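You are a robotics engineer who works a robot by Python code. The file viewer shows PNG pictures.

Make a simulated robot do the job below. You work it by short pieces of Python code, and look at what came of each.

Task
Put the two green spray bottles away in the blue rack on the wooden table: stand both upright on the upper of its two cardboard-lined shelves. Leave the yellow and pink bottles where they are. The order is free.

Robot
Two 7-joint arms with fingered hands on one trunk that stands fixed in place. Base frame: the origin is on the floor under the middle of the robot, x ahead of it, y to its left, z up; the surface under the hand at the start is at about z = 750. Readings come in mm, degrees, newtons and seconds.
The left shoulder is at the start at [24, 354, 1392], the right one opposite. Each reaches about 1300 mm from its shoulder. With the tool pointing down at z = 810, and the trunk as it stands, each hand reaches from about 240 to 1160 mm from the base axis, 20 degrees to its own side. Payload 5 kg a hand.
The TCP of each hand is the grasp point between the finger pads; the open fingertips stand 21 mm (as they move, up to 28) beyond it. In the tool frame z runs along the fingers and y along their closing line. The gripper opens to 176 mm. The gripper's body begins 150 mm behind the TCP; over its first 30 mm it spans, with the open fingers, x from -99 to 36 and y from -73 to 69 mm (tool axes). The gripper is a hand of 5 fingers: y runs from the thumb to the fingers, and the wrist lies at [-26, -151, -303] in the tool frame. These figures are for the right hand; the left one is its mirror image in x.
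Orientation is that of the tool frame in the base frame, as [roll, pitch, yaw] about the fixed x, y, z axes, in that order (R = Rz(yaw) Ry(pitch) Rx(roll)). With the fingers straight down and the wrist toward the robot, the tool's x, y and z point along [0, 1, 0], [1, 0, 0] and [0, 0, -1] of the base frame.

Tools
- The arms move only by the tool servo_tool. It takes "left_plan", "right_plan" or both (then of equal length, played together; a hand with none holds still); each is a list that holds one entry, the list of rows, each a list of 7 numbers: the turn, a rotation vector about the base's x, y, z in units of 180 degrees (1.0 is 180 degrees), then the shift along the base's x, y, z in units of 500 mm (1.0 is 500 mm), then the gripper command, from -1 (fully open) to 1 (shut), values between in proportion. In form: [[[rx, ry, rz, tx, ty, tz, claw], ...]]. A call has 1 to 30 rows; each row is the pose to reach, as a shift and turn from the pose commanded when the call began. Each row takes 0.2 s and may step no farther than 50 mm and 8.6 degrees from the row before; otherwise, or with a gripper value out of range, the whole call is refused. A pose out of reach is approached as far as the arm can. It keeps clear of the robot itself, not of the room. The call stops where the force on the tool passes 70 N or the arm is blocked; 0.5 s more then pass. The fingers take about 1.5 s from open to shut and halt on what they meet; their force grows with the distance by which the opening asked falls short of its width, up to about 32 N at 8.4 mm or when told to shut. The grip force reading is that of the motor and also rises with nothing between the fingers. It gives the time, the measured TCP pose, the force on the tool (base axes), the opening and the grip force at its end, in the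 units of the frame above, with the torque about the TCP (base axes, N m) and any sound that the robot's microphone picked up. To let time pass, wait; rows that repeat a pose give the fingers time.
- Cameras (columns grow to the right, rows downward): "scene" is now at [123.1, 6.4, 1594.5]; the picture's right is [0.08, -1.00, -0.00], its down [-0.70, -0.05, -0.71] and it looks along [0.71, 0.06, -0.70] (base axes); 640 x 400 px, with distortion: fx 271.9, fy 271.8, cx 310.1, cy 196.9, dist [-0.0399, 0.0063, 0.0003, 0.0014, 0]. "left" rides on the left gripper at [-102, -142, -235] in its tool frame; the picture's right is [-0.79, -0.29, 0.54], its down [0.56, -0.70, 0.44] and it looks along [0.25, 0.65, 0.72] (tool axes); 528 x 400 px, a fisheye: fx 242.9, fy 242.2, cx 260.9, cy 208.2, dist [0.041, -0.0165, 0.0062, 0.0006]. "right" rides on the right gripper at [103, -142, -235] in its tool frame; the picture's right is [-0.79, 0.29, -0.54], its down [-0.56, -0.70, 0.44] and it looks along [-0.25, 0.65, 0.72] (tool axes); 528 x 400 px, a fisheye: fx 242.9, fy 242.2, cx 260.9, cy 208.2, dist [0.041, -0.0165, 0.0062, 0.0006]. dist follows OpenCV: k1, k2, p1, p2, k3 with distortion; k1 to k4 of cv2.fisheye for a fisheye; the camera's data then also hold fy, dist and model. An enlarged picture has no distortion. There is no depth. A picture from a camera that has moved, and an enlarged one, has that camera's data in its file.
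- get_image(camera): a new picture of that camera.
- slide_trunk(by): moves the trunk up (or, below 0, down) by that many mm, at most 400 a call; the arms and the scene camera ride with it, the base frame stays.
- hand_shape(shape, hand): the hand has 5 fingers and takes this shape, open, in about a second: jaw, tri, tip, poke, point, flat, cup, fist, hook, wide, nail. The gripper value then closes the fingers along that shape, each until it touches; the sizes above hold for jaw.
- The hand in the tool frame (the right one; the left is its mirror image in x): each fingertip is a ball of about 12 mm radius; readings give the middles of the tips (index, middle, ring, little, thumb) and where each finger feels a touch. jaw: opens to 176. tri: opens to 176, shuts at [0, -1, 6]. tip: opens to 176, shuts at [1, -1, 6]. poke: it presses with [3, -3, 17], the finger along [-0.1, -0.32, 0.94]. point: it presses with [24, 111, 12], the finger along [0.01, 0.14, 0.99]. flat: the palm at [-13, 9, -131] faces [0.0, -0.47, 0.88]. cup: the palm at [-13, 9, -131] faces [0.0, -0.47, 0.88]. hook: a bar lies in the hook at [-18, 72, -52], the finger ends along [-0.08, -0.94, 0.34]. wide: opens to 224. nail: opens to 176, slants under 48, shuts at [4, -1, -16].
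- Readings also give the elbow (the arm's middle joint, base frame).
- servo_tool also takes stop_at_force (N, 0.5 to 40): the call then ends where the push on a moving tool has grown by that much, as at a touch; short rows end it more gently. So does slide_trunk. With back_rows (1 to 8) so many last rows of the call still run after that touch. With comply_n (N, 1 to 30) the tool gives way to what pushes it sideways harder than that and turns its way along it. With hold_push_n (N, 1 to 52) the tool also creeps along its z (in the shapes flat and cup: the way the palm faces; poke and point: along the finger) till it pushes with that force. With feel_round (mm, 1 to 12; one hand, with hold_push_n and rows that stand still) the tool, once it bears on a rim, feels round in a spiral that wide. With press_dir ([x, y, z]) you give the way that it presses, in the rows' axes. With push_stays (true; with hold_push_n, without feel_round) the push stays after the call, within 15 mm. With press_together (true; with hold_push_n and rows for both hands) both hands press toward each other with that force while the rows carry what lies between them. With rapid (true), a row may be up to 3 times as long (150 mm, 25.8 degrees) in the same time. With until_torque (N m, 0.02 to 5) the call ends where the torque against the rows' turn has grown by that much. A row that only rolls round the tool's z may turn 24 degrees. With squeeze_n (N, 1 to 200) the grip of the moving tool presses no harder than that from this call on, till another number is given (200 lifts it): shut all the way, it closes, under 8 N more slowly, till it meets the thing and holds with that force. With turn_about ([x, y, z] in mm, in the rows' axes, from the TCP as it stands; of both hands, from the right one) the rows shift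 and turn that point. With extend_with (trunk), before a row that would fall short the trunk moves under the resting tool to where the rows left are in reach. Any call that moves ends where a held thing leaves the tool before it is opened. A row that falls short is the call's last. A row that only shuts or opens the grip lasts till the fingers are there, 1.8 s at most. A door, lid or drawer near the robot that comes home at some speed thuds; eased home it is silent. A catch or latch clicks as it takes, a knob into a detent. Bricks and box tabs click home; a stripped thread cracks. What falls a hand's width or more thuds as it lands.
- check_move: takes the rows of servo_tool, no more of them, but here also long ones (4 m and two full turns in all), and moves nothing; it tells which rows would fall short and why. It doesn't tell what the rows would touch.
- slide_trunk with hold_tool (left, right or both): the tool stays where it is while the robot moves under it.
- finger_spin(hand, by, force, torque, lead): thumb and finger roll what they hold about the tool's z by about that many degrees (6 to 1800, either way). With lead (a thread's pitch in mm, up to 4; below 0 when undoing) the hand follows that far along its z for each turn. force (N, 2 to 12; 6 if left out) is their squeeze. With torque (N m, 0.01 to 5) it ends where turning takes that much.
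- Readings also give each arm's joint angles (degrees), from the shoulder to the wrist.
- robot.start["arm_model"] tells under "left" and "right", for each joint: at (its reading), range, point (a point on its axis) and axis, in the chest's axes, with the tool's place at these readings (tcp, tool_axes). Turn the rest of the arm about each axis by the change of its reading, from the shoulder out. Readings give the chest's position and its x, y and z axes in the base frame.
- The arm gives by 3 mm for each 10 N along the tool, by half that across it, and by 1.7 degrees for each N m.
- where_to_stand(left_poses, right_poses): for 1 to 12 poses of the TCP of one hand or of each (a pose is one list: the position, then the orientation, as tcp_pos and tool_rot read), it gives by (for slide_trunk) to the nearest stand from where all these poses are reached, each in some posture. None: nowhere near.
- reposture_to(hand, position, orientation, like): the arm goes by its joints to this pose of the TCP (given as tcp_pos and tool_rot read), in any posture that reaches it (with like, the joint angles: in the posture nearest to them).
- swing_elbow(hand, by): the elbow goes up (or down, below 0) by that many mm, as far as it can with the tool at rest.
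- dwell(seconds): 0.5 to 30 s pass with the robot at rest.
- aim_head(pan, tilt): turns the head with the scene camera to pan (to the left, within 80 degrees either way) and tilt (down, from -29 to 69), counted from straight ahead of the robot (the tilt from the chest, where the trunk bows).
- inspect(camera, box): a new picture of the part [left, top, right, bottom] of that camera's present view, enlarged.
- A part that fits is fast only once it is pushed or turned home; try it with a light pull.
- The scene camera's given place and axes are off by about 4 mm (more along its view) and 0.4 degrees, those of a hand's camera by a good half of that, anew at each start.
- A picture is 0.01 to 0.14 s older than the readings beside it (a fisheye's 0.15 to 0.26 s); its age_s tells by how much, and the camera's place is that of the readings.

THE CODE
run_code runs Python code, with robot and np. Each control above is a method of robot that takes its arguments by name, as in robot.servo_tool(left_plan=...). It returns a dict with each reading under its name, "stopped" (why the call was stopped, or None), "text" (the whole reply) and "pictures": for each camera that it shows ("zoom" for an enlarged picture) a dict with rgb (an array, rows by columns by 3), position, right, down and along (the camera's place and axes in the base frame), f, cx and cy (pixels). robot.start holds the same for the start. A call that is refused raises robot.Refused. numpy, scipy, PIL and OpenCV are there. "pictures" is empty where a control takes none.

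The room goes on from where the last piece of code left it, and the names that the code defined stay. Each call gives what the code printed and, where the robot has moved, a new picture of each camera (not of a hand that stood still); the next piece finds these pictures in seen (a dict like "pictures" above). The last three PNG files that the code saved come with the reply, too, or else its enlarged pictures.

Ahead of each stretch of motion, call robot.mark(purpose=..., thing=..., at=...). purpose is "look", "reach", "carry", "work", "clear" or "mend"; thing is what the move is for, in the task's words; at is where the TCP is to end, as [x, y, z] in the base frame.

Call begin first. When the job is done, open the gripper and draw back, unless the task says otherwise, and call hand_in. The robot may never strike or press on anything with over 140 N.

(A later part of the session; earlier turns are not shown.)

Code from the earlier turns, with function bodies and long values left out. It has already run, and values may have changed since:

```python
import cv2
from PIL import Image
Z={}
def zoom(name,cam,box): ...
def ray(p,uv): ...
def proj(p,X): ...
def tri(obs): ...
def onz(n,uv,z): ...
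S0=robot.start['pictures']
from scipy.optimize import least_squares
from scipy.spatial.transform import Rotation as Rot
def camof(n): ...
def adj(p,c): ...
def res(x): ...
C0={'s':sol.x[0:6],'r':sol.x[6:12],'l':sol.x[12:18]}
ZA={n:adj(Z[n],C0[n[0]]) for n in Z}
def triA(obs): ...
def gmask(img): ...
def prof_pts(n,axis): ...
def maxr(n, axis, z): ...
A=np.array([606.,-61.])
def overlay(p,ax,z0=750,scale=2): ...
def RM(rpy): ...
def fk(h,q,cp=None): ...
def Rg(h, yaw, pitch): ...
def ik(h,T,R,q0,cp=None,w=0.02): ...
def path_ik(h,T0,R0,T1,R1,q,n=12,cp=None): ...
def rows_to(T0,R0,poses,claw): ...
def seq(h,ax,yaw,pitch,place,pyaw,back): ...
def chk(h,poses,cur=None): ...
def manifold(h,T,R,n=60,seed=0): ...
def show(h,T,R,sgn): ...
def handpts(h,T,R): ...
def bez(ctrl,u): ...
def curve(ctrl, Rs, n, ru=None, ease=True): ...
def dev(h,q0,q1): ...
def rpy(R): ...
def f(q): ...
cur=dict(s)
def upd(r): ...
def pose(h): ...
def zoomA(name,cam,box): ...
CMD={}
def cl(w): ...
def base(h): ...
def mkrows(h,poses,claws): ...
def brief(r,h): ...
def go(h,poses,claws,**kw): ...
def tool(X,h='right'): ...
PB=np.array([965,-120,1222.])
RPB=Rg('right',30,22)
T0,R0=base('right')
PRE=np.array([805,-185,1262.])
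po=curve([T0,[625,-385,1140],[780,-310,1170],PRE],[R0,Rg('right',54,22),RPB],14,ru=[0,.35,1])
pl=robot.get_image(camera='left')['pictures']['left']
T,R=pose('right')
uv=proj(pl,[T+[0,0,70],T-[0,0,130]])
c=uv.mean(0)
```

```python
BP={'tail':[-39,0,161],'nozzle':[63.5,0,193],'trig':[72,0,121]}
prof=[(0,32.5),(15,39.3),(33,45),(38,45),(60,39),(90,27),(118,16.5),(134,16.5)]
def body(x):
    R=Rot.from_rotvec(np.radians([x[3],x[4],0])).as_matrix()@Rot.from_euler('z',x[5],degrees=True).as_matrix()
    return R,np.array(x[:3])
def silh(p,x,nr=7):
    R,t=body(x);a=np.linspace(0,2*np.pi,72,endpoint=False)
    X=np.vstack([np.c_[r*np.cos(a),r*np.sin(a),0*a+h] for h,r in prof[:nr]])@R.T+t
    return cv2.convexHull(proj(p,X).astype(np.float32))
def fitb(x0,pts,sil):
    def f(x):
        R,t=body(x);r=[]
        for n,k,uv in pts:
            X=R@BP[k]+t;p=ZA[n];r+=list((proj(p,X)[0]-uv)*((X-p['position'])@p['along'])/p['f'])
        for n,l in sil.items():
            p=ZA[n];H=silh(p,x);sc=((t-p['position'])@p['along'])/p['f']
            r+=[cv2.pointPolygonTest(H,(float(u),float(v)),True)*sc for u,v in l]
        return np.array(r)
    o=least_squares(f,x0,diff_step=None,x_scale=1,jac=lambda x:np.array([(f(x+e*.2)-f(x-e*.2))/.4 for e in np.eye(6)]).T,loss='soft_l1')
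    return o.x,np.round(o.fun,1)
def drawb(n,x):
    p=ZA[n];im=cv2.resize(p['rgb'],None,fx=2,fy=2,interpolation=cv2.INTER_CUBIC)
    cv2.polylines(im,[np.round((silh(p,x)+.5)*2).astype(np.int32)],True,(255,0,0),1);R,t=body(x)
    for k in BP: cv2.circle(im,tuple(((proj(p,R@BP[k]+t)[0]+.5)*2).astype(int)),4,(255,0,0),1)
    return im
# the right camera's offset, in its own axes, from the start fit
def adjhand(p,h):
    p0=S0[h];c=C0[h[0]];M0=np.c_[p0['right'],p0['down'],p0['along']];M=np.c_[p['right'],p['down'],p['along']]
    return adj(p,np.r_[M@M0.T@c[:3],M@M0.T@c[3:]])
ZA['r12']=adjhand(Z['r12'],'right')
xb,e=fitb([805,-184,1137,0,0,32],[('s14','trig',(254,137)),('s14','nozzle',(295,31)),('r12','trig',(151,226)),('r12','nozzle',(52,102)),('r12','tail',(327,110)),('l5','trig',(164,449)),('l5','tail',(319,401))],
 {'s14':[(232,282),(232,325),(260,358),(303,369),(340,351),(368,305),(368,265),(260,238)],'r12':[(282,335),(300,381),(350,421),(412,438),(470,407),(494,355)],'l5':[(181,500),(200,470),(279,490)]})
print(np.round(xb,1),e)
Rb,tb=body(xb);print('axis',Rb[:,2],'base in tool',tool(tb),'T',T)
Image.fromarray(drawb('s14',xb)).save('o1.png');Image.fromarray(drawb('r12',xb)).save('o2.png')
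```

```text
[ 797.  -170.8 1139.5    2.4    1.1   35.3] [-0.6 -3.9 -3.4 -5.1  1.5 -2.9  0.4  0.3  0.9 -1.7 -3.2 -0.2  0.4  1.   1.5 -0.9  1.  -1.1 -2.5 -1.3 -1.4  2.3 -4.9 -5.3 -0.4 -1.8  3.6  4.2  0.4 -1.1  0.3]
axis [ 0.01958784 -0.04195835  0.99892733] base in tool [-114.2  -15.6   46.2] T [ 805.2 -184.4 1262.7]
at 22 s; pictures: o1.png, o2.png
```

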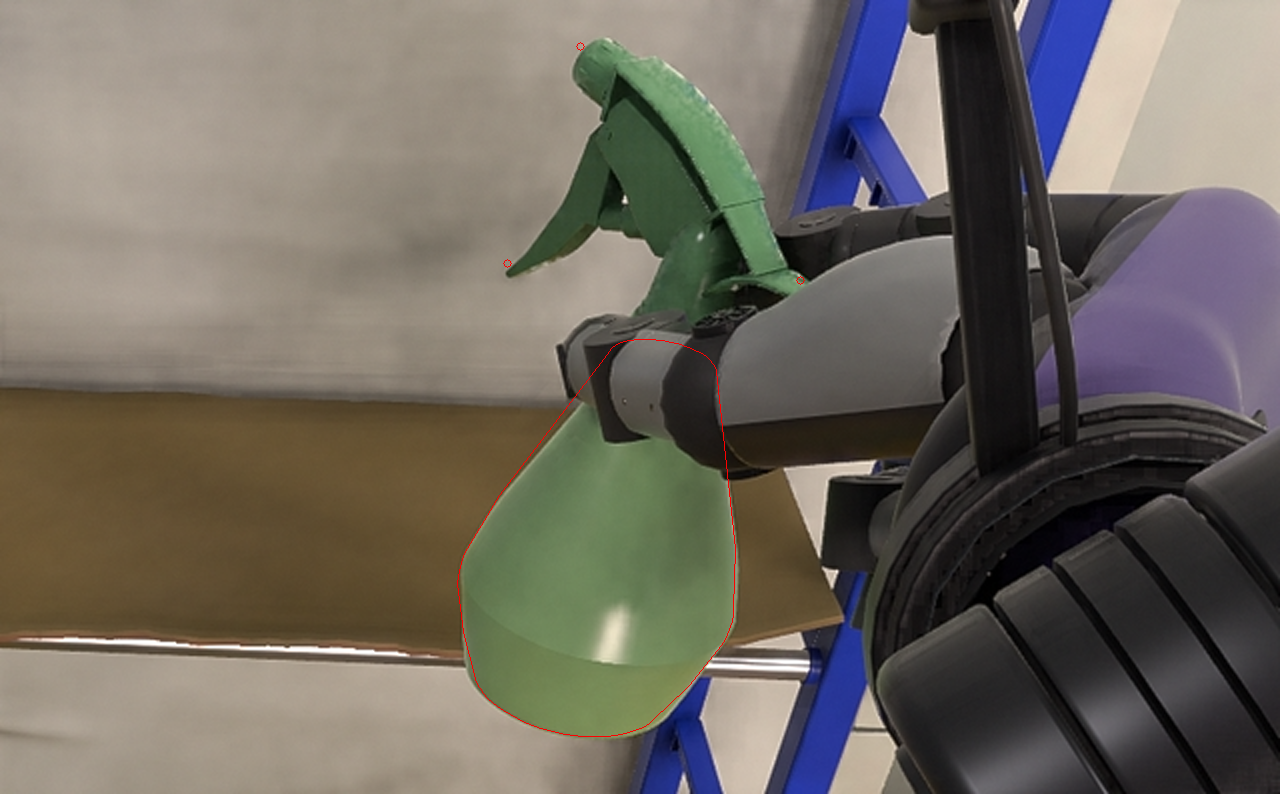

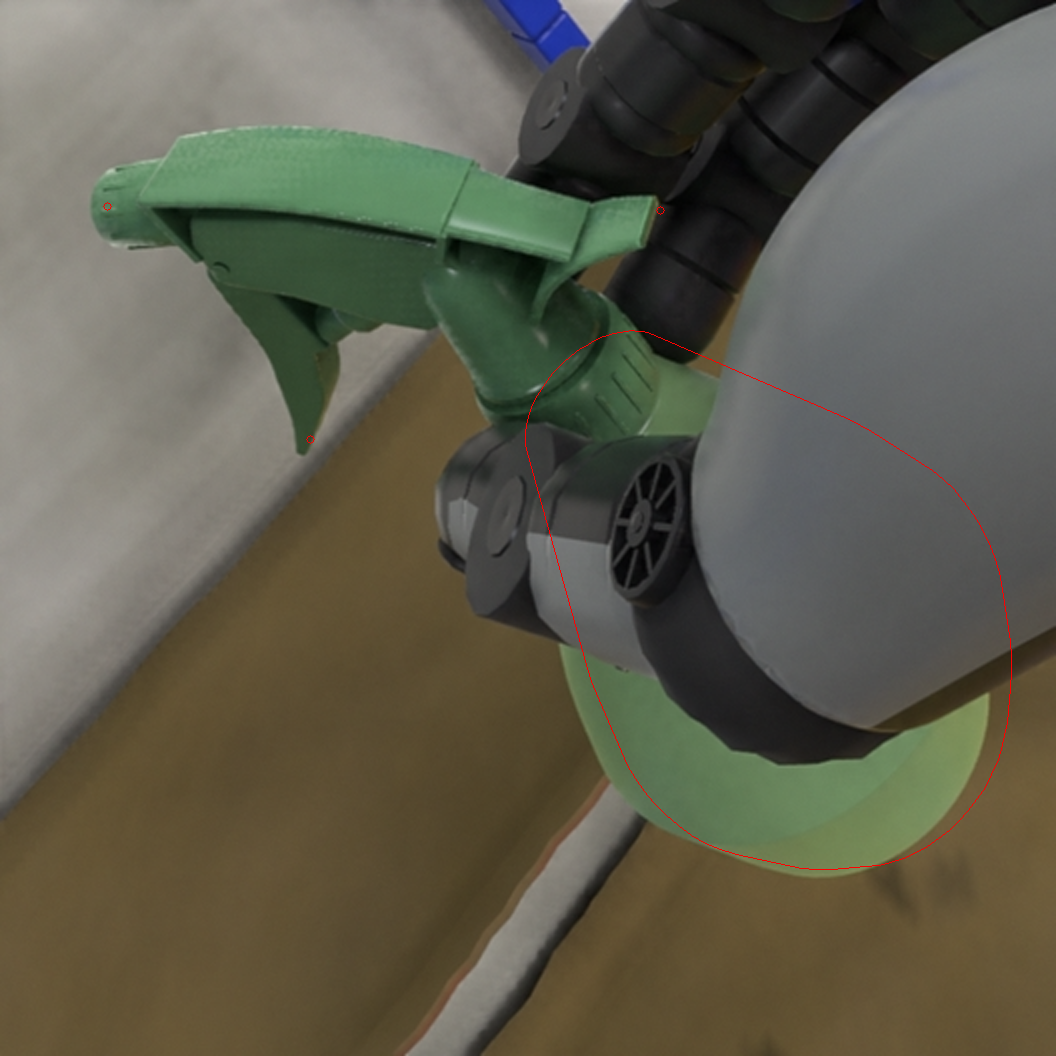

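```python
ax=np.array([0.02,-0.047,1]);ax/=np.linalg.norm(ax);v=np.cross(ax,[0,0,1])
RPB2=Rot.from_rotvec(v).as_matrix()@RPB
T0,R0=base('right');OV=np.array([965,-120,1244.])
po=curve([T0,[860,-150,1266],[955,-122,1258],OV],[R0,RPB2],8)
print(np.round([p[0] for p in po]))
c=chk('right',po+[(OV-[0,0,30],RPB2)],cur);print(c)
if c.startswith('every'):
    r=go('right',po,1.0)
    if not r['stopped']:
        r=go('right',[(OV-[0,0,3*i],RPB2) for i in range(1,12)],1.0,stop_at_force=3)
        print(r['text'].split('\n')[0])
    zoomA('s15','scene',[320,70,430,170])
    zoomA('r13','right',[175,215,325,345])
```

```text
[[ 815. -179. 1263.]
 [ 833. -169. 1263.]
 [ 858. -157. 1263.]
 [ 884. -147. 1261.]
 [ 910. -137. 1259.]
 [ 936. -128. 1255.]
 [ 956. -122. 1250.]
 [ 965. -120. 1244.]]
every row is in reach
{'stopped': None, 'time_s': 24.2, 'right_tcp_pos': [965.0, -119.8, 1242.2], 'right_tool_rot': [172.6, -67.8, 37.0], 'right_contact_force': [0.0, 0.1, -0.9], 'right_torque': [-0.02, -0.02, 0.0], 'right_width': 24.5, 'right_finger_force': 19.8, 'right_shape': 'tri', 'right_fingertips': [[16.5, 19.1, 7.0], [-15.1, 23.0, 6.5], [-43.5, -7.9, -114.1], [-64.2, -9.4, -122.3], [-0.4, -28.8, 4.3]], 'right_touch': [[12.9, 10.6, 5.7], [-18.3, 14.1, 8.4], None, None, [0.2, -17.7, 4.8]], 'right_joint angles': [46.9, 12.7, -40.7, 106.2, -16.7, -82.9, 121.6], 'right_elbow': [394.2, -441.1, 1071.2], "right joints allow a turn about the tool's z of": [110.0, -360.0], 'chest position': [23.3, 0.1, 1392.1]}
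{'stopped': "stopped in row 9 (right hand): the force on the tool changed by as much as was asked; the commanded pose now lies on the row's line, as far along as the tool got", 'time_s': 26.5, 'right_tcp_pos': [964.7, -119.8, 1223.8], 'right_tool_rot': [172.5, -67.8, 37.2], 'right_contact_force': [0.6, -0.2, 0.9], 'right_torque': [-0.02, -0.02, -0.01], 'right_width': 25.4, 'right_finger_force': 20.0, 'right_shape': 'tri', 'right_fingertips': [[14.6, 18.8, 6.7], [-15.3, 23.0, 4.8], [-43.5, -7.9, -114.1], [-64.2, -9.4, -122.3], [-0.4, -28.8, 4.3]], 'right_touch': [[11.3, 11.7, 5.7], [-17.0, 13.3, 8.1], None, None, [-1.4, -17.9, 3.8]], 'right_joint angles': [45.6, 13.1, -41.3, 105.9, -17.8, -81.6, 122.7], 'right_elbow': [388.4, -443.7, 1061.1], "right joints allow a turn about the tool's z of": [100.0, -360.0], 'chest position': [23.1, 0.4, 1391.7], 'stopped in row 9 (right hand)': "the force on the tool changed by as much as was asked; the commanded pose now lies on the row's line, as far along as the tool got"}
time_s: 26.5
s15 3.89 times; it has an f, cx and cy of its own (397, 640, 3) {'position': [122.7, 6.7, 1594.7], 'right': [0.078, -0.997, -0.001], 'down': [-0.699, -0.054, -0.713], 'along': [0.711, 0.056, -0.701], 'f': 1057.8, 'cx': 64.2, 'cy': 501.3, 'age_s': 0.028}
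r13 3.07 times; it has an f, cx and cy of its own (528, 528, 3) {'position': [733.7, -78.2, 1401.0], 'right': [-0.53, -0.673, -0.515], 'down': [-0.162, 0.677, -0.718], 'along': [0.832, -0.298, -0.468], 'f': 746.0, 'cx': 304.8, 'cy': 9.7, 'age_s': 0.2}
at 27 s; pictures: scene, right, s15.png, r13.png
```

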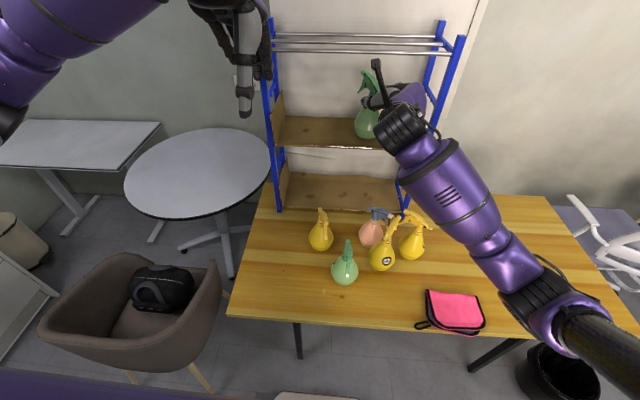

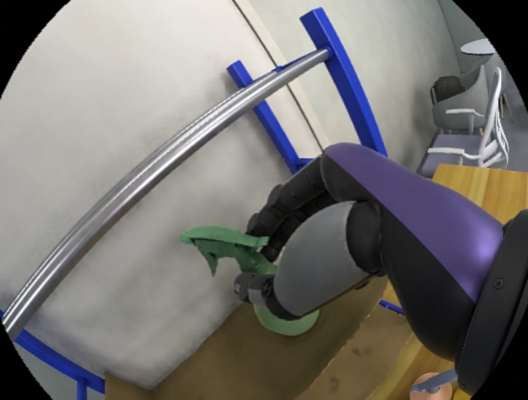

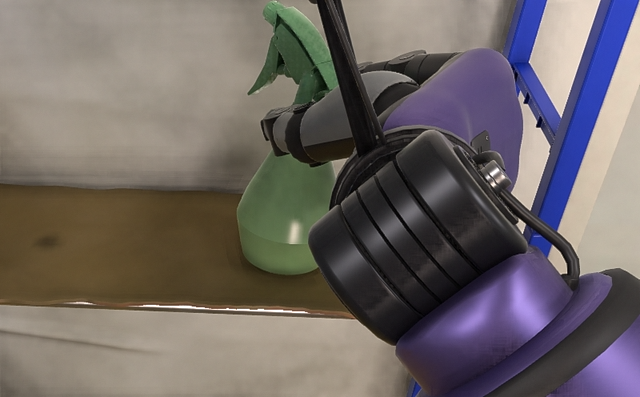

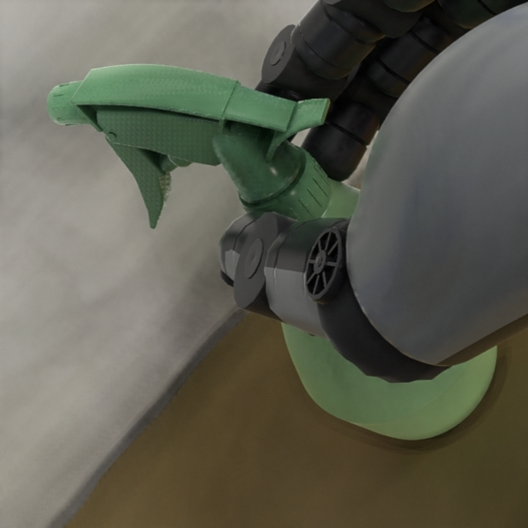

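```python
def handmodel(h,w):
    m=1 if h=='right' else -1;a=w/2+12
    L=[([15,a,7],12),([-15,a,7],12),([15,a*.75+22,-18],15),([-15,a*.75+22,-18],15),([14,a*.45+42,-58],17),([-15,a*.45+42,-58],17),([18,42,-134],24),([-20,50,-134],24),([-70,40,-140],28),
       ([-44,33,-60],15),([-44,-3,-68],14),([-68,25,-80],15),([0,-a,5],12),([2,-a*.55-37,-25],17),([5,-80,-90],22),([5,-55,-135],28),([0,-10,-190],40),([-60,-20,-190],40),([-26,-85,-225],55),([103,-142,-235],35),([-26,-151,-303],65)]
    return np.array([p for p,_ in L])*[m,1,1],np.array([r for _,r in L],float)
def seg(P_,a,b):
    a=np.array(a,float);b=np.array(b,float);t=np.clip((P_-a)@(b-a)/((b-a)@(b-a)),0,1);return np.linalg.norm(P_-a-t[:,None]*(b-a),axis=1)
def bottle_obs(name,ax,yaw,z0):
    d=np.array([np.cos(np.radians(yaw)),np.sin(np.radians(yaw)),0]);o=np.r_[ax,z0];u=np.array([0,0,1.])
    return [(name+' body',o+40*u,o+41*u,46),(name+' cone',o+75*u,o+76*u,33),(name+' neck',o+105*u,o+145*u,20),(name+' head',o-39*d+160*u,o+10*d+172*u,11),(name+' head',o+10*d+168*u,o+62*d+187*u,15),(name+' trig',o+45*d+165*u,o+72*d+121*u,8)]
RACK=[('post FR',[898,-299,750],[898,-299,1425],18),('post FL',[900,212,750],[900,212,1425],18),('top bar',[893,-290,1381],[900,205,1378],8),('mid bar',[977,-290,1381],[985,205,1378],8),('shelf edge',[868,-290,1098],[865,190,1098],9),('flap',[868,193,1200],[1085,193,1192],4),('flap',[868,192,1150],[1085,192,1150],4)]
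OTH=bottle_obs('Y1',(744,28),187,750)+bottle_obs('Y2',(673,-192),-10,750)+bottle_obs('Y3',(722,-300),55,750)+bottle_obs('pink',(761,-160),-115,750)
def clear(h,po,ws,obs):
    if np.isscalar(ws): ws=[ws]*len(po)
    best={}
    for i,((T,R),w) in enumerate(zip(po,ws)):
        P_,rad=handmodel(h,w);W=T+P_@R.T
        for n,a,b,r_ in obs:
            d=seg(W,a,b)-rad-r_;j=int(d.argmin())
            if n not in best or d[j]<best[n][0]: best[n]=(round(float(d[j])),i+1,j)
    return sorted([(v,k) for k,v in best.items()])[:7]
T0,R0=pose('right');PARK=np.array([735,-390,1180.])
po=curve([T0,[870,-160,1230],[770,-150,1245],[760,-300,1205],PARK],[R0,R0,Rg('right',55,22)],13,ru=[0,.3,1])
print(np.round([p[0] for p in po]))
print(clear('right',po,85,RACK+bottle_obs('B',(963,-116),35,1096)))
c=chk('right',po,cur);print(c)
robot.mark(purpose='clear',thing='right green spray bottle',at=PARK.tolist())
r=go('right',[(T0,R0)]*2,[cl(45),cl(85)])
zoomA('s16','scene',[320,60,430,160])
```

```text
[[ 952. -125. 1225.]
 [ 927. -133. 1227.]
 [ 895. -144. 1229.]
 [ 863. -157. 1230.]
 [ 833. -175. 1230.]
 [ 807. -198. 1227.]
 [ 787. -225. 1222.]
 [ 772. -256. 1215.]
 [ 761. -288. 1207.]
 [ 752. -320. 1199.]
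 [ 744. -353. 1190.]
 [ 738. -377. 1184.]
 [ 735. -390. 1180.]]
[((21, 1, 12), 'B neck'), ((25, 3, 0), 'B head'), ((26, 1, 1), 'B cone'), ((33, 1, 7), 'post FR'), ((36, 1, 1), 'B body'), ((58, 1, 6), 'top bar'), ((59, 1, 0), 'B trig')]
every row is in reach
{'stopped': None, 'time_s': 28.5, 'right_tcp_pos': [965.1, -119.8, 1224.4], 'right_tool_rot': [172.5, -67.7, 37.1], 'right_contact_force': [-0.1, 0.2, -0.4], 'right_mean force': [0.39, -0.01, 0.54], 'right_torque': [0.01, 0.0, 0.01], 'right_width': 82.3, 'right_finger_force': 0.1, 'right_shape': 'tri', 'right_fingertips': [[15.1, 54.9, 6.7], [-15.8, 55.4, 7.1], [-43.3, -11.8, -96.9], [-63.7, -13.1, -109.1], [0.4, -55.7, 5.1]], 'right_joint angles': [45.5, 13.1, -41.2, 105.9, -17.8, -81.6, 122.7], 'right_elbow': [390.6, -442.4, 1061.2], "right joints allow a turn about the tool's z of": [100.0, -360.0], 'chest position': [23.3, 0.2, 1391.7]}
s16 3.88 times; it has an f, cx and cy of its own (397, 640, 3) {'position': [123.0, 6.5, 1594.7], 'right': [0.078, -0.997, -0.001], 'down': [-0.699, -0.054, -0.713], 'along': [0.711, 0.056, -0.701], 'f': 1055.0, 'cx': 64.5, 'cy': 540.2, 'age_s': 0.026}
at 29 s; pictures: scene, right, s16.png
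```

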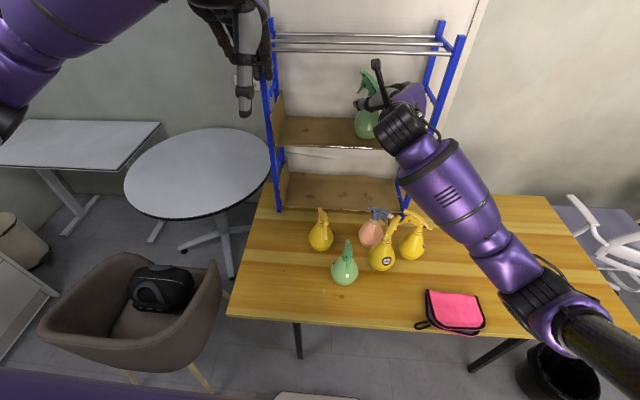

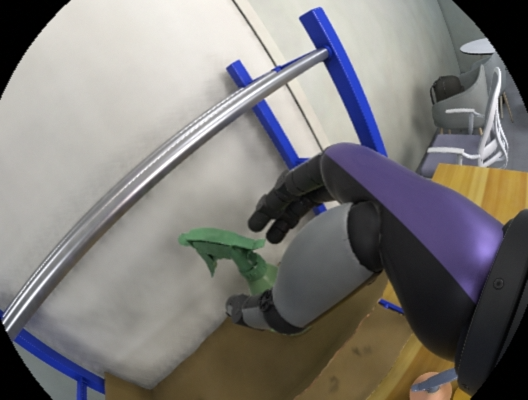

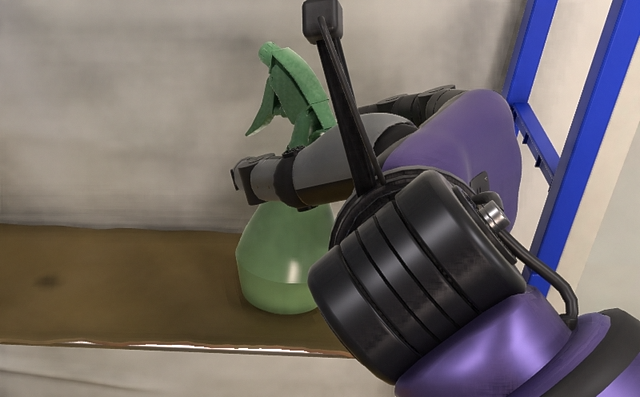

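```python
r=go('right',po,cl(85))
zoomA('s17','scene',[320,60,430,160])
CMD['left']=None
T0,R0=pose('left')
PA=np.array([965,30,1226.])
def leftplan(yaw,pitch,pyaw=-32,c1=(700,170,1150),ru=None,mid=None):
    R=Rg('left',yaw,pitch);f=np.array([np.cos(np.radians(yaw)),np.sin(np.radians(yaw)),0]);G=np.r_[A,879]-2*f;PG=G-f*110+[0,0,70];Rp=Rg('left',pyaw,pitch)
    po=curve([T0,c1,PG+[10,40,130],PG],[R0,R] if mid is None else [R0,mid,R],18,ru=ru)
    rest=[(G,R),(G+[0,0,70],R),(np.array([650,-45,1090]),R),(np.array([740,20,1200]),Rp),(np.array([805,85,1262]),Rp),(PA+[0,0,25],Rp),(PA,Rp),(PA+[-170,80,10],Rp)]
    return po,rest
for yaw in(-15,-22,-30,-38):
    for pitch in(15,22):
        po_,rest=leftplan(yaw,pitch)
        print(yaw,pitch,chk('left',po_+rest,cur))
```

```text
{'stopped': None, 'time_s': 31.5, 'right_tcp_pos': [735.4, -388.2, 1178.3], 'right_tool_rot': [-179.7, -67.9, 54.8], 'right_contact_force': [-1.3, 0.1, -0.4], 'right_torque': [0.07, 0.02, -0.01], 'right_width': 83.3, 'right_finger_force': 0.0, 'right_shape': 'tri', 'right_fingertips': [[15.1, 54.9, 6.7], [-15.8, 55.4, 7.1], [-43.3, -11.8, -96.9], [-63.7, -13.1, -109.1], [0.4, -55.7, 5.1]], 'right_joint angles': [1.8, 66.2, -5.0, 131.8, 29.1, -38.5, 117.2], 'right_elbow': [64.8, -808.4, 1186.8], "right joints allow a turn about the tool's z of": [100.0, -360.0], 'chest position': [23.0, -0.2, 1391.8]}
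s17 3.88 times; it has an f, cx and cy of its own (397, 640, 3) {'position': [122.5, 6.1, 1594.5], 'right': [0.078, -0.997, -0.001], 'down': [-0.699, -0.054, -0.713], 'along': [0.711, 0.057, -0.701], 'f': 1055.0, 'cx': 64.5, 'cy': 540.2, 'age_s': 0.036}
-15 15 left hand would fall short: row 11, 12, 13, 14, 15, 16, 17, 18, 19, 20, 21, 22 (row 11: joint 4, 6, 7 at its end (1 is at the shoulder); short by 22.0 mm and 4.0 degrees; another posture of the arm reaches the last pose)
-15 22 left hand would fall short: row 11, 12, 13, 14, 15, 16, 17, 18, 19, 20, 21, 22 (row 11: joint 6, 7 at its end (1 is at the shoulder); short by 16.0 mm and 3.0 degrees; another posture of the arm reaches the last pose)
-22 15 every row is in reach
-22 22 left hand would fall short: row 12, 13, 14, 15, 16, 17, 18, 19, 20, 21, 22 (row 12: joint 4, 6, 7 at its end (1 is at the shoulder); short by 22.0 mm and 4.0 degrees; another posture of the arm reaches the last pose)
-30 15 left hand would fall short: row 10, 11, 12, 13 (row 10: joint 4 at its end (1 is at the shoulder); short by 11.0 mm and 2.0 degrees; another posture of the arm reaches the last pose)
-30 22 every row is in reach
-38 15 left hand would fall short: row 10, 11, 12, 13, 14, 15, 16 (row 10: joint 4 at its end (1 is at the shoulder); short by 11.0 mm and 2.0 degrees; another posture of the arm reaches the last pose)
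-38 22 left hand would fall short: row 11, 12, 13, 14 (row 11: joint 4 at its end (1 is at the shoulder); short by 21.0 mm and 4.0 degrees; another posture of the arm reaches the last pose)
at 32 s; pictures: scene, right, s17.png
```

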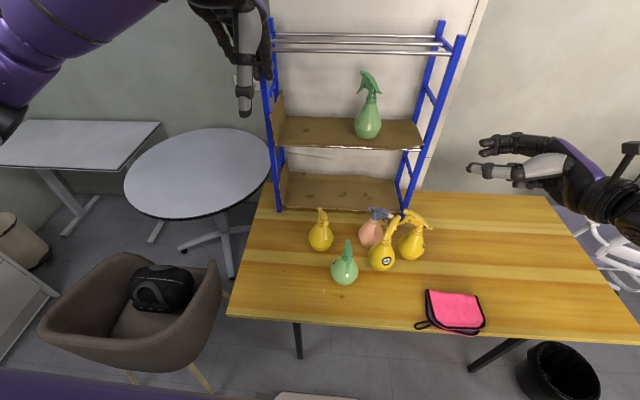

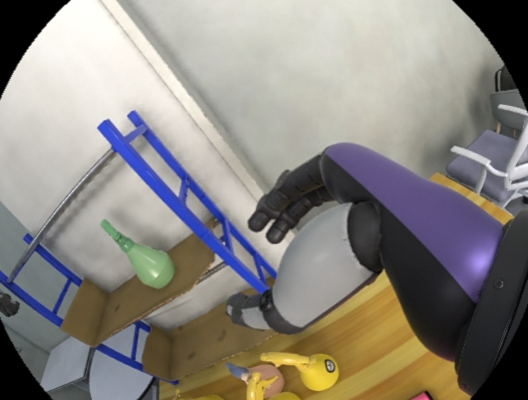

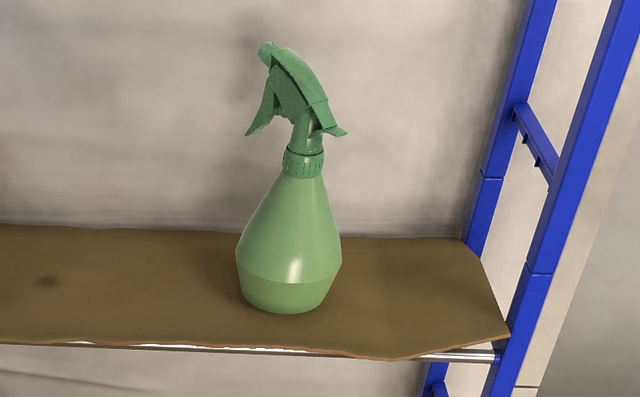

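```python
ZA['r6']=adjhand(Z['r6'],'right')
print('Y1 trig',triA([('s1',(107,177)),('r1',(177,169)),('r6',(149,270))]))
print('Y1 nozzle',triA([('s1',(107,119)),('r1',(165,136)),('r6',(98,240))]))
print('Y1 tail',triA([('s1',(87,65)),('r1',(226,82)),('r6',(139,180))]))
print('Y2 tail',triA([('s1',(314,187)),('r1',(302,254)),('r6',(237,224))]))
for yaw,pitch in((-30,22),(-33,22),(-30,17)):
    print(yaw,pitch);show('left',np.r_[A,878],Rg('left',yaw,pitch),-1)
```

```text
Y1 trig (array([667.5,   7. , 870.3]), [0.4, 1.6, 1.3])
Y1 nozzle (array([675.7,  10.7, 942.9]), [1.1, 0.2, 1.1])
Y1 tail (array([772.6,  33.8, 912.4]), [1.6, 1.3, 0.3])
Y2 tail (array([ 636.9, -172.3,  916.2]), [0.7, 1.2, 0.9])
-30 22
   elbow [ 479.  157. 1324.] q [  86.  -21. -145.  106.   34. -109. -124.]
   elbow [314. 408. 986.] q [  37.   10.  -96.  106.  -38. -107.  170.]
   elbow [209. 404. 928.] q [ 22.  10. -81. 106. -51. -96. 158.]
   elbow [ 87. 366. 894.] q [  6.   5. -65. 106. -62. -81. 149.]
   elbow [-37. 286. 899.] q [ -9.  -5. -50. 106. -73. -63. 141.]
-33 22
   elbow [ 486.  176. 1319.] q [  86.  -19. -145.  108.   29. -109. -126.]
   elbow [310. 426. 985.] q [  36.   12.  -95.  108.  -38. -103.  169.]
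   elbow [194. 419. 924.] q [ 20.  11. -79. 108. -51. -91. 156.]
   elbow [ 75. 377. 893.] q [  5.   6. -63. 108. -62. -77. 147.]
   elbow [-49. 292. 900.] q [-10.  -4. -48. 108. -71. -59. 138.]
-30 17
   elbow [268. 413. 957.] q [  30.   11.  -91.  104.  -47. -101.  170.]
   elbow [135. 393. 904.] q [ 12.   8. -73. 104. -62. -85. 159.]
   elbow [ 20. 340. 890.] q [ -2.   2. -58. 104. -72. -70. 152.]
   elbow [-131.  192.  944.] q [-22. -17. -37. 104. -91. -41. 147.]
at 32 s; pictures: none, as the robot has not moved
```

```python
OTH=bottle_obs('Y1',(736,25),193.4,750)+bottle_obs('Y2',(672,-191),-29,750)+bottle_obs('Y3',(722,-300),55,750)+bottle_obs('pink',(761,-160),-115,750)
OA=bottle_obs('A',A,180,750);OB=bottle_obs('B',(963,-116),35,1096)
def leftplan(yaw,pitch,c1,c2,n=20,ru=None,mid=None,pyaw=-32):
    R=Rg('left',yaw,pitch);f=np.array([np.cos(np.radians(yaw)),np.sin(np.radians(yaw)),0]);G=np.r_[A,879]-2*f;PG=G+[-75,0,55];Rp=Rg('left',pyaw,pitch)
    po=curve([T0,c1,c2,PG],[R0,R] if mid is None else [R0,mid,R],n,ru=ru)
    rest=[(G,R),(G+[0,0,70],R),(np.array([650,-65,1090]),R),(np.array([740,0,1200]),Rp),(np.array([805,85,1262]),Rp),(PA+[0,0,25],Rp),(PA,Rp),(PA+[-170,30,10],Rp)]
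    return po,rest
T0,R0=pose('left')
for c1,c2 in(((730,120,1180),(540,-50,1090)),((760,80,1200),(560,-70,1080)),((700,60,1200),(520,-70,1060)),((740,170,1150),(560,-30,1060))):
  for yaw,pitch in((-30,22),(-34,22),(-30,18)):
    for mid in(None,Rg('left',-55,40)):
        po_,rest=leftplan(yaw,pitch,c1,c2,mid=mid,ru=None if mid is None else [0,.6,1])
        print(c1,c2,yaw,pitch,mid is not None,chk('left',po_+rest,cur).replace('(1 is at the shoulder)','')[:130])
```

```text
(730, 120, 1180) (540, -50, 1090) -30 22 False every row is in reach
(730, 120, 1180) (540, -50, 1090) -30 22 True every row is in reach
(730, 120, 1180) (540, -50, 1090) -34 22 False every row is in reach
(730, 120, 1180) (540, -50, 1090) -34 22 True every row is in reach
(730, 120, 1180) (540, -50, 1090) -30 18 False every row is in reach
(730, 120, 1180) (540, -50, 1090) -30 18 True every row is in reach
(760, 80, 1200) (560, -70, 1080) -30 22 False every row is in reach
(760, 80, 1200) (560, -70, 1080) -30 22 True every row is in reach
(760, 80, 1200) (560, -70, 1080) -34 22 False every row is in reach
(760, 80, 1200) (560, -70, 1080) -34 22 True every row is in reach
(760, 80, 1200) (560, -70, 1080) -30 18 False every row is in reach
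(760, 80, 1200) (560, -70, 1080) -30 18 True every row is in reach
(700, 60, 1200) (520, -70, 1060) -30 22 False left hand would fall short: row 14, 15, 16, 17, 18, 19, 20, 21 (row 14: joint 6, 7 at its end ; short by 11.0 mm and 2.0 degrees; 
(700, 60, 1200) (520, -70, 1060) -30 22 True every row is in reach
(700, 60, 1200) (520, -70, 1060) -34 22 False every row is in reach
(700, 60, 1200) (520, -70, 1060) -34 22 True every row is in reach
(700, 60, 1200) (520, -70, 1060) -30 18 False every row is in reach
(700, 60, 1200) (520, -70, 1060) -30 18 True every row is in reach
(740, 170, 1150) (560, -30, 1060) -30 22 False every row is in reach
(740, 170, 1150) (560, -30, 1060) -30 22 True every row is in reach
(740, 170, 1150) (560, -30, 1060) -34 22 False every row is in reach
(740, 170, 1150) (560, -30, 1060) -34 22 True every row is in reach
(740, 170, 1150) (560, -30, 1060) -30 18 False every row is in reach
(740, 170, 1150) (560, -30, 1060) -30 18 True every row is in reach
at 32 s; pictures: scene
```

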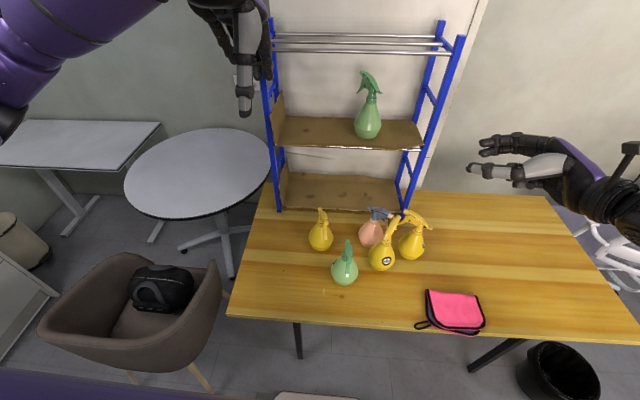

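```python
po_,rest=leftplan(-32,21,(725,120,1190),(540,-55,1090),n=18,mid=Rg('left',-52,42),ru=[0,.6,1])
GA,RA=rest[0]
ws=np.interp(range(18),[0,9],[165,85])
print(np.round([p[0] for p in po_]))
c1=clear('left',po_,ws,RACK+OTH+OA+OB);print(c1)
fin=curve([po_[-1][0],GA+[-50,0,18],GA],[RA,RA],6)
print(clear('left',fin,80,OTH+OA))
c=chk('left',po_+rest,cur);print(c)
if c.startswith('every') and c1[0][0][0]>12:
    robot.mark(purpose='reach',thing='left green spray bottle',at=GA.tolist())
    r=robot.hand_shape(shape='tri',hand='left');upd(r)
    r=go('left',po_,[cl(w) for w in ws])
    zoomA('s18','scene',[270,200,400,310])
    zoomA('l6','left',[160,150,360,350])
```

```text
[[ 740.  182. 1328.]
 [ 735.  171. 1307.]
 [ 726.  154. 1281.]
 [ 714.  137. 1256.]
 [ 701.  119. 1232.]
 [ 686.  100. 1209.]
 [ 671.   82. 1188.]
 [ 654.   63. 1166.]
 [ 638.   45. 1145.]
 [ 621.   27. 1123.]
 [ 604.   10. 1101.]
 [ 588.   -6. 1078.]
 [ 572.  -22. 1054.]
 [ 557.  -36. 1029.]
 [ 545.  -47. 1001.]
 [ 535.  -56.  971.]
 [ 531.  -59.  947.]
 [ 529.  -60.  934.]]
[((17, 18, 0), 'A head'), ((27, 18, 1), 'A trig'), ((36, 1, 3), 'post FL'), ((38, 18, 1), 'A neck'), ((51, 1, 2), 'top bar'), ((68, 18, 1), 'A cone'), ((79, 4, 1), 'flap')]
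[((9, 4, 0), 'A neck'), ((12, 2, 0), 'A head'), ((17, 5, 1), 'A cone'), ((18, 6, 13), 'A trig'), ((22, 6, 1), 'Y1 trig'), ((30, 6, 1), 'A body'), ((33, 6, 2), 'Y1 head')]
every row is in reach
{'stopped': None, 'time_s': 36.7, 'left_tcp_pos': [528.4, -59.0, 934.2], 'left_tool_rot': [-179.4, 69.0, 148.6], 'left_contact_force': [0.4, 0.1, -0.8], 'left_torque': [-0.01, -0.05, 0.06], 'left_width': 83.9, 'left_finger_force': 0.0, 'left_shape': 'tri', 'left_fingertips': [[-14.6, 54.1, 6.5], [15.0, 55.6, 6.7], [42.1, -12.5, -96.6], [64.1, -14.2, -107.0], [-0.6, -56.6, 5.0]], 'left_joint angles': [17.0, 11.6, -83.3, 117.8, -58.3, -99.8, 151.9], 'left_elbow': [163.8, 416.8, 914.8], "left joints allow a turn about the tool's z of": [250.0, -80.0], 'chest position': [22.8, -0.1, 1392.3]}
s18 3.57 times; it has an f, cx and cy of its own (397, 640, 3) {'position': [122.3, 6.2, 1595.0], 'right': [0.078, -0.997, -0.001], 'down': [-0.699, -0.054, -0.713], 'along': [0.711, 0.057, -0.701], 'f': 970.2, 'cx': 230.3, 'cy': -11.1, 'age_s': 0.046}
l6 2.23 times; it has an f, cx and cy of its own (528, 528, 3) {'position': [297.6, -82.9, 1112.7], 'right': [0.514, -0.66, 0.547], 'down': [-0.192, -0.71, -0.677], 'along': [0.836, 0.244, -0.492], 'f': 540.8, 'cx': 266.6, 'cy': 145.8, 'age_s': 0.252}
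at 37 s; pictures: scene, left, s18.png, l6.png
```

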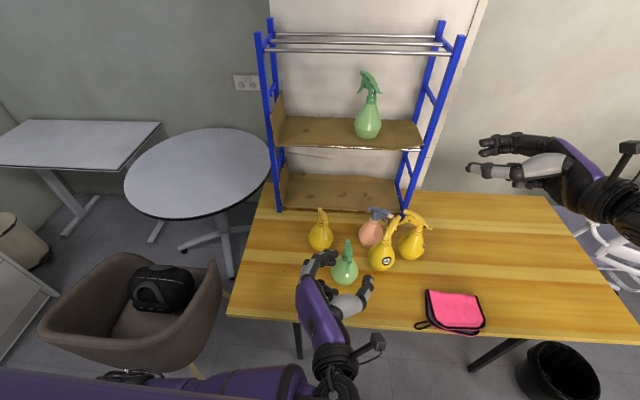

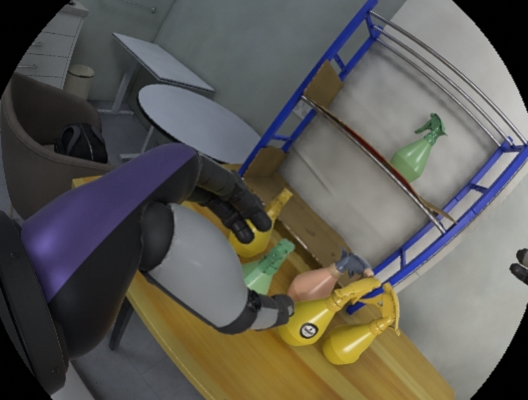

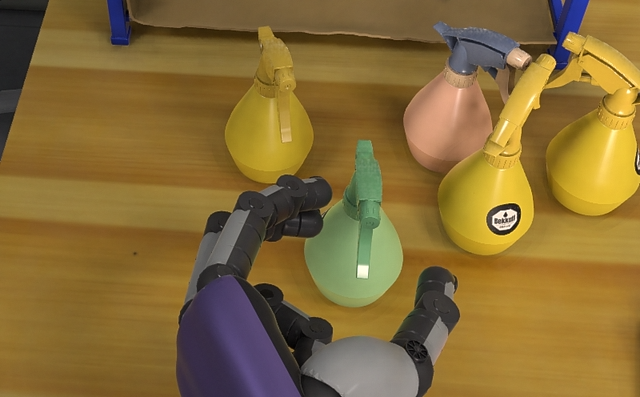

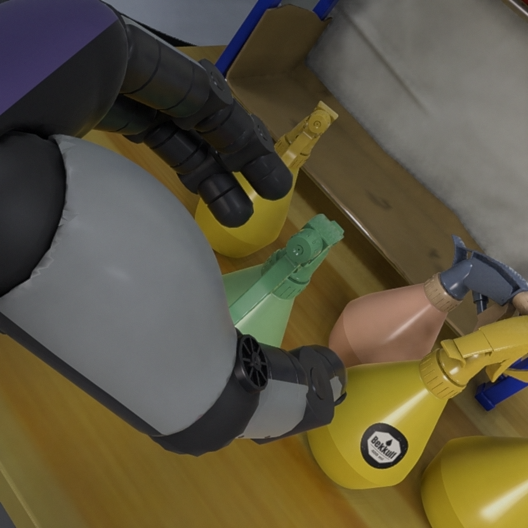

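```python
ZA['l6']=adjhand(Z['l6'],'left')
Xn,e=triA([('s18',(370,219)),('l6',(299,254))]);print('nozzle',Xn,e)
print('tail',triA([('s18',(364,141)),('l6',(338,226))]))
T0,R0=base('left');GA2=GA+[0,0,-1]
fin=curve([T0,GA2+[-45,12,20],GA2],[RA,RA],7)
wf=[90,90,88,86,82,78,76]
print(clear('left',fin,wf,OTH+OA))
c=chk('left',fin,cur);print(c)
if c.startswith('every') and abs(Xn[1]+61)<5:
    r=go('left',fin,[cl(w) for w in wf])
    zoomA('s19','scene',[295,215,395,305])
    zoomA('l7','left',[160,150,360,350])
```

```text
nozzle [553.3 -63.2 930. ] [1.0, 1.0]
tail (array([647.3, -62.2, 906.2]), [0.8, 0.8])
[((15, 5, 0), 'A neck'), ((16, 6, 13), 'A trig'), ((16, 7, 1), 'A cone'), ((20, 7, 0), 'A head'), ((24, 7, 1), 'Y1 trig'), ((28, 7, 1), 'A body'), ((34, 7, 2), 'Y1 head')]
every row is in reach
{'stopped': None, 'time_s': 39.1, 'left_tcp_pos': [601.9, -58.6, 878.6], 'left_tool_rot': [-179.7, 68.9, 148.3], 'left_contact_force': [0.8, 0.4, -0.6], 'left_torque': [-0.01, 0.02, 0.03], 'left_width': 75.3, 'left_finger_force': 0.0, 'left_shape': 'tri', 'left_fingertips': [[-14.9, 49.6, 6.9], [15.6, 51.3, 6.2], [42.5, -12.3, -97.4], [62.9, -13.9, -107.7], [-0.1, -52.1, 5.5]], 'left_joint angles': [16.4, 11.4, -76.2, 108.6, -55.6, -89.4, 155.8], 'left_elbow': [163.8, 416.8, 914.8], "left joints allow a turn about the tool's z of": [290.0, -80.0], 'chest position': [22.8, -0.1, 1391.9]}
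s19 4.36 times; it has an f, cx and cy of its own (397, 640, 3) {'position': [122.3, 6.3, 1594.5], 'right': [0.078, -0.997, -0.001], 'down': [-0.699, -0.054, -0.713], 'along': [0.711, 0.057, -0.701], 'f': 1186.2, 'cx': 166.6, 'cy': -79.2, 'age_s': 0.026}
l7 2.23 times; it has an f, cx and cy of its own (528, 528, 3) {'position': [372.0, -82.0, 1058.6], 'right': [0.517, -0.66, 0.544], 'down': [-0.192, -0.709, -0.678], 'along': [0.834, 0.246, -0.494], 'f': 540.8, 'cx': 266.6, 'cy': 145.8, 'age_s': 0.232}
at 39 s; pictures: scene, left, s19.png, l7.png
```

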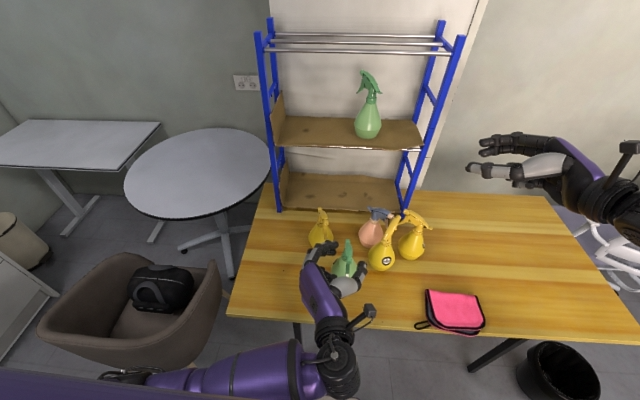

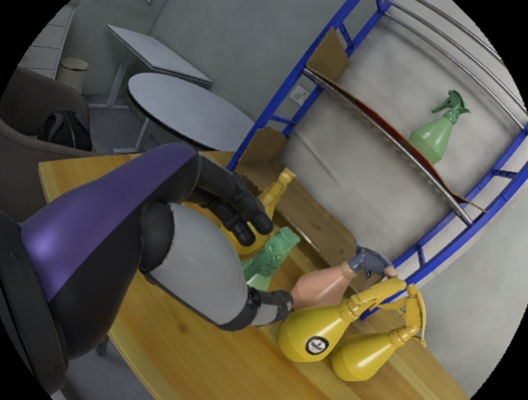

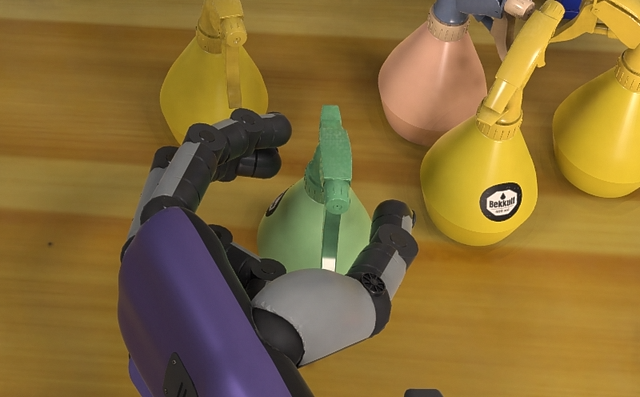

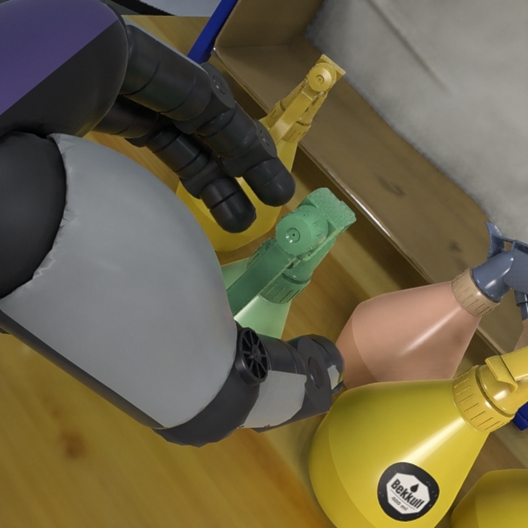

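```python
ZA['l7']=adjhand(Z['l7'],'left')
T,R=pose('left')
ims=[]
for n in('l7','s19'):
    im=overlay(ZA[n],A)
    for t in cur['left_fingertips']:
        q=(proj(ZA[n],T+R@t)[0]+.5)*2;cv2.circle(im,tuple(q.astype(int)),6,(0,255,255),2)
    ims.append(im)
Image.fromarray(ims[0][250:900,300:800]).save('o1.png');Image.fromarray(ims[1][150:700,350:950]).save('o2.png')
print(tool(np.r_[A,876],'left'))
```

```text
[0.7 0.1 5.4]
at 39 s; pictures: o1.png, o2.png
```

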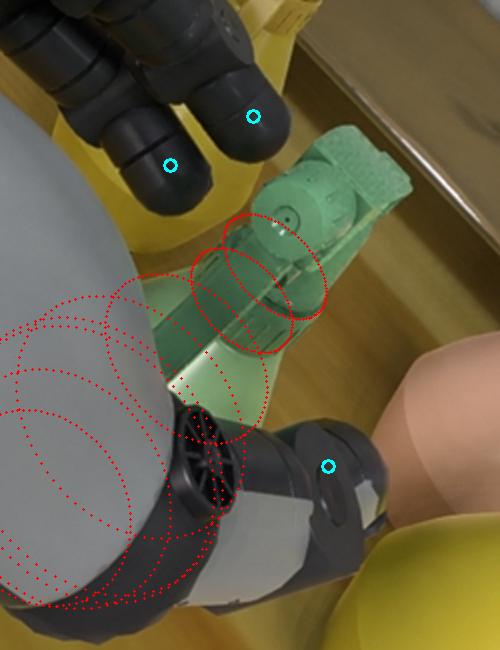

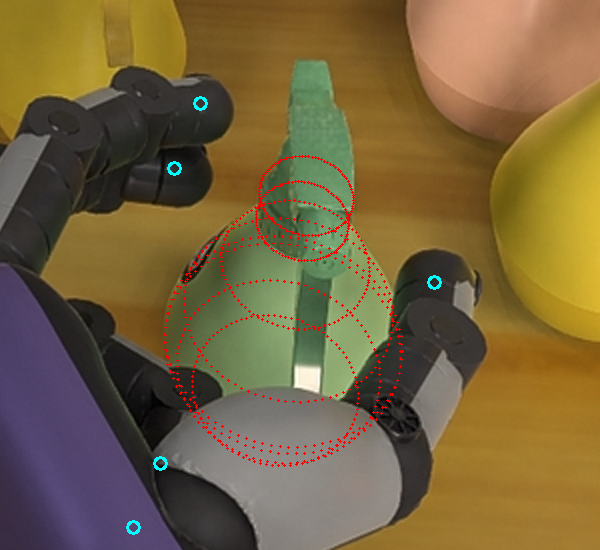

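```python
fA=np.array([np.cos(np.radians(-32)),np.sin(np.radians(-32)),0])
GA3=GA2+3.5*fA+[0,0,-1]
r=go('left',[(GA3,RA)]*3,[cl(60),1,1],squeeze_n=20)
zoomA('s20','scene',[295,215,395,305])
zoomA('l8','left',[160,150,360,350])
```

```text
{'stopped': None, 'time_s': 42.2, 'left_tcp_pos': [606.3, -59.7, 879.7], 'left_tool_rot': [179.8, 68.9, 147.9], 'left_contact_force': [0.0, 0.5, 1.7], 'left_mean force': [0.08, 0.08, 0.89], 'left_torque': [0.09, 0.02, -0.02], 'left_width': 26.6, 'left_finger_force': 19.5, 'left_shape': 'tri', 'left_fingertips': [[-15.2, 18.9, 7.1], [16.2, 24.9, 6.5], [42.8, -10.8, -109.3], [64.2, -11.7, -120.4], [1.1, -30.0, 5.4]], 'left_touch': [[-9.4, 11.3, 5.9], [17.8, 14.8, 9.0], None, None, [1.7, -19.5, 2.9]], 'left_joint angles': [17.1, 11.2, -76.6, 108.1, -55.3, -89.6, 156.1], 'left_elbow': [170.4, 416.2, 916.5], "left joints allow a turn about the tool's z of": [290.0, -80.0], 'chest position': [22.8, -0.0, 1392.3]}
s20 4.36 times; it has an f, cx and cy of its own (397, 640, 3) {'position': [122.2, 6.3, 1595.0], 'right': [0.078, -0.997, -0.001], 'down': [-0.699, -0.054, -0.713], 'along': [0.711, 0.057, -0.701], 'f': 1186.2, 'cx': 166.6, 'cy': -79.2, 'age_s': 0.039}
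l8 2.23 times; it has an f, cx and cy of its own (528, 528, 3) {'position': [375.3, -84.3, 1056.7], 'right': [0.516, -0.662, 0.544], 'down': [-0.191, -0.708, -0.68], 'along': [0.835, 0.247, -0.492], 'f': 540.8, 'cx': 266.6, 'cy': 145.8, 'age_s': 0.245}
at 42 s; pictures: scene, left, s20.png, l8.png
```

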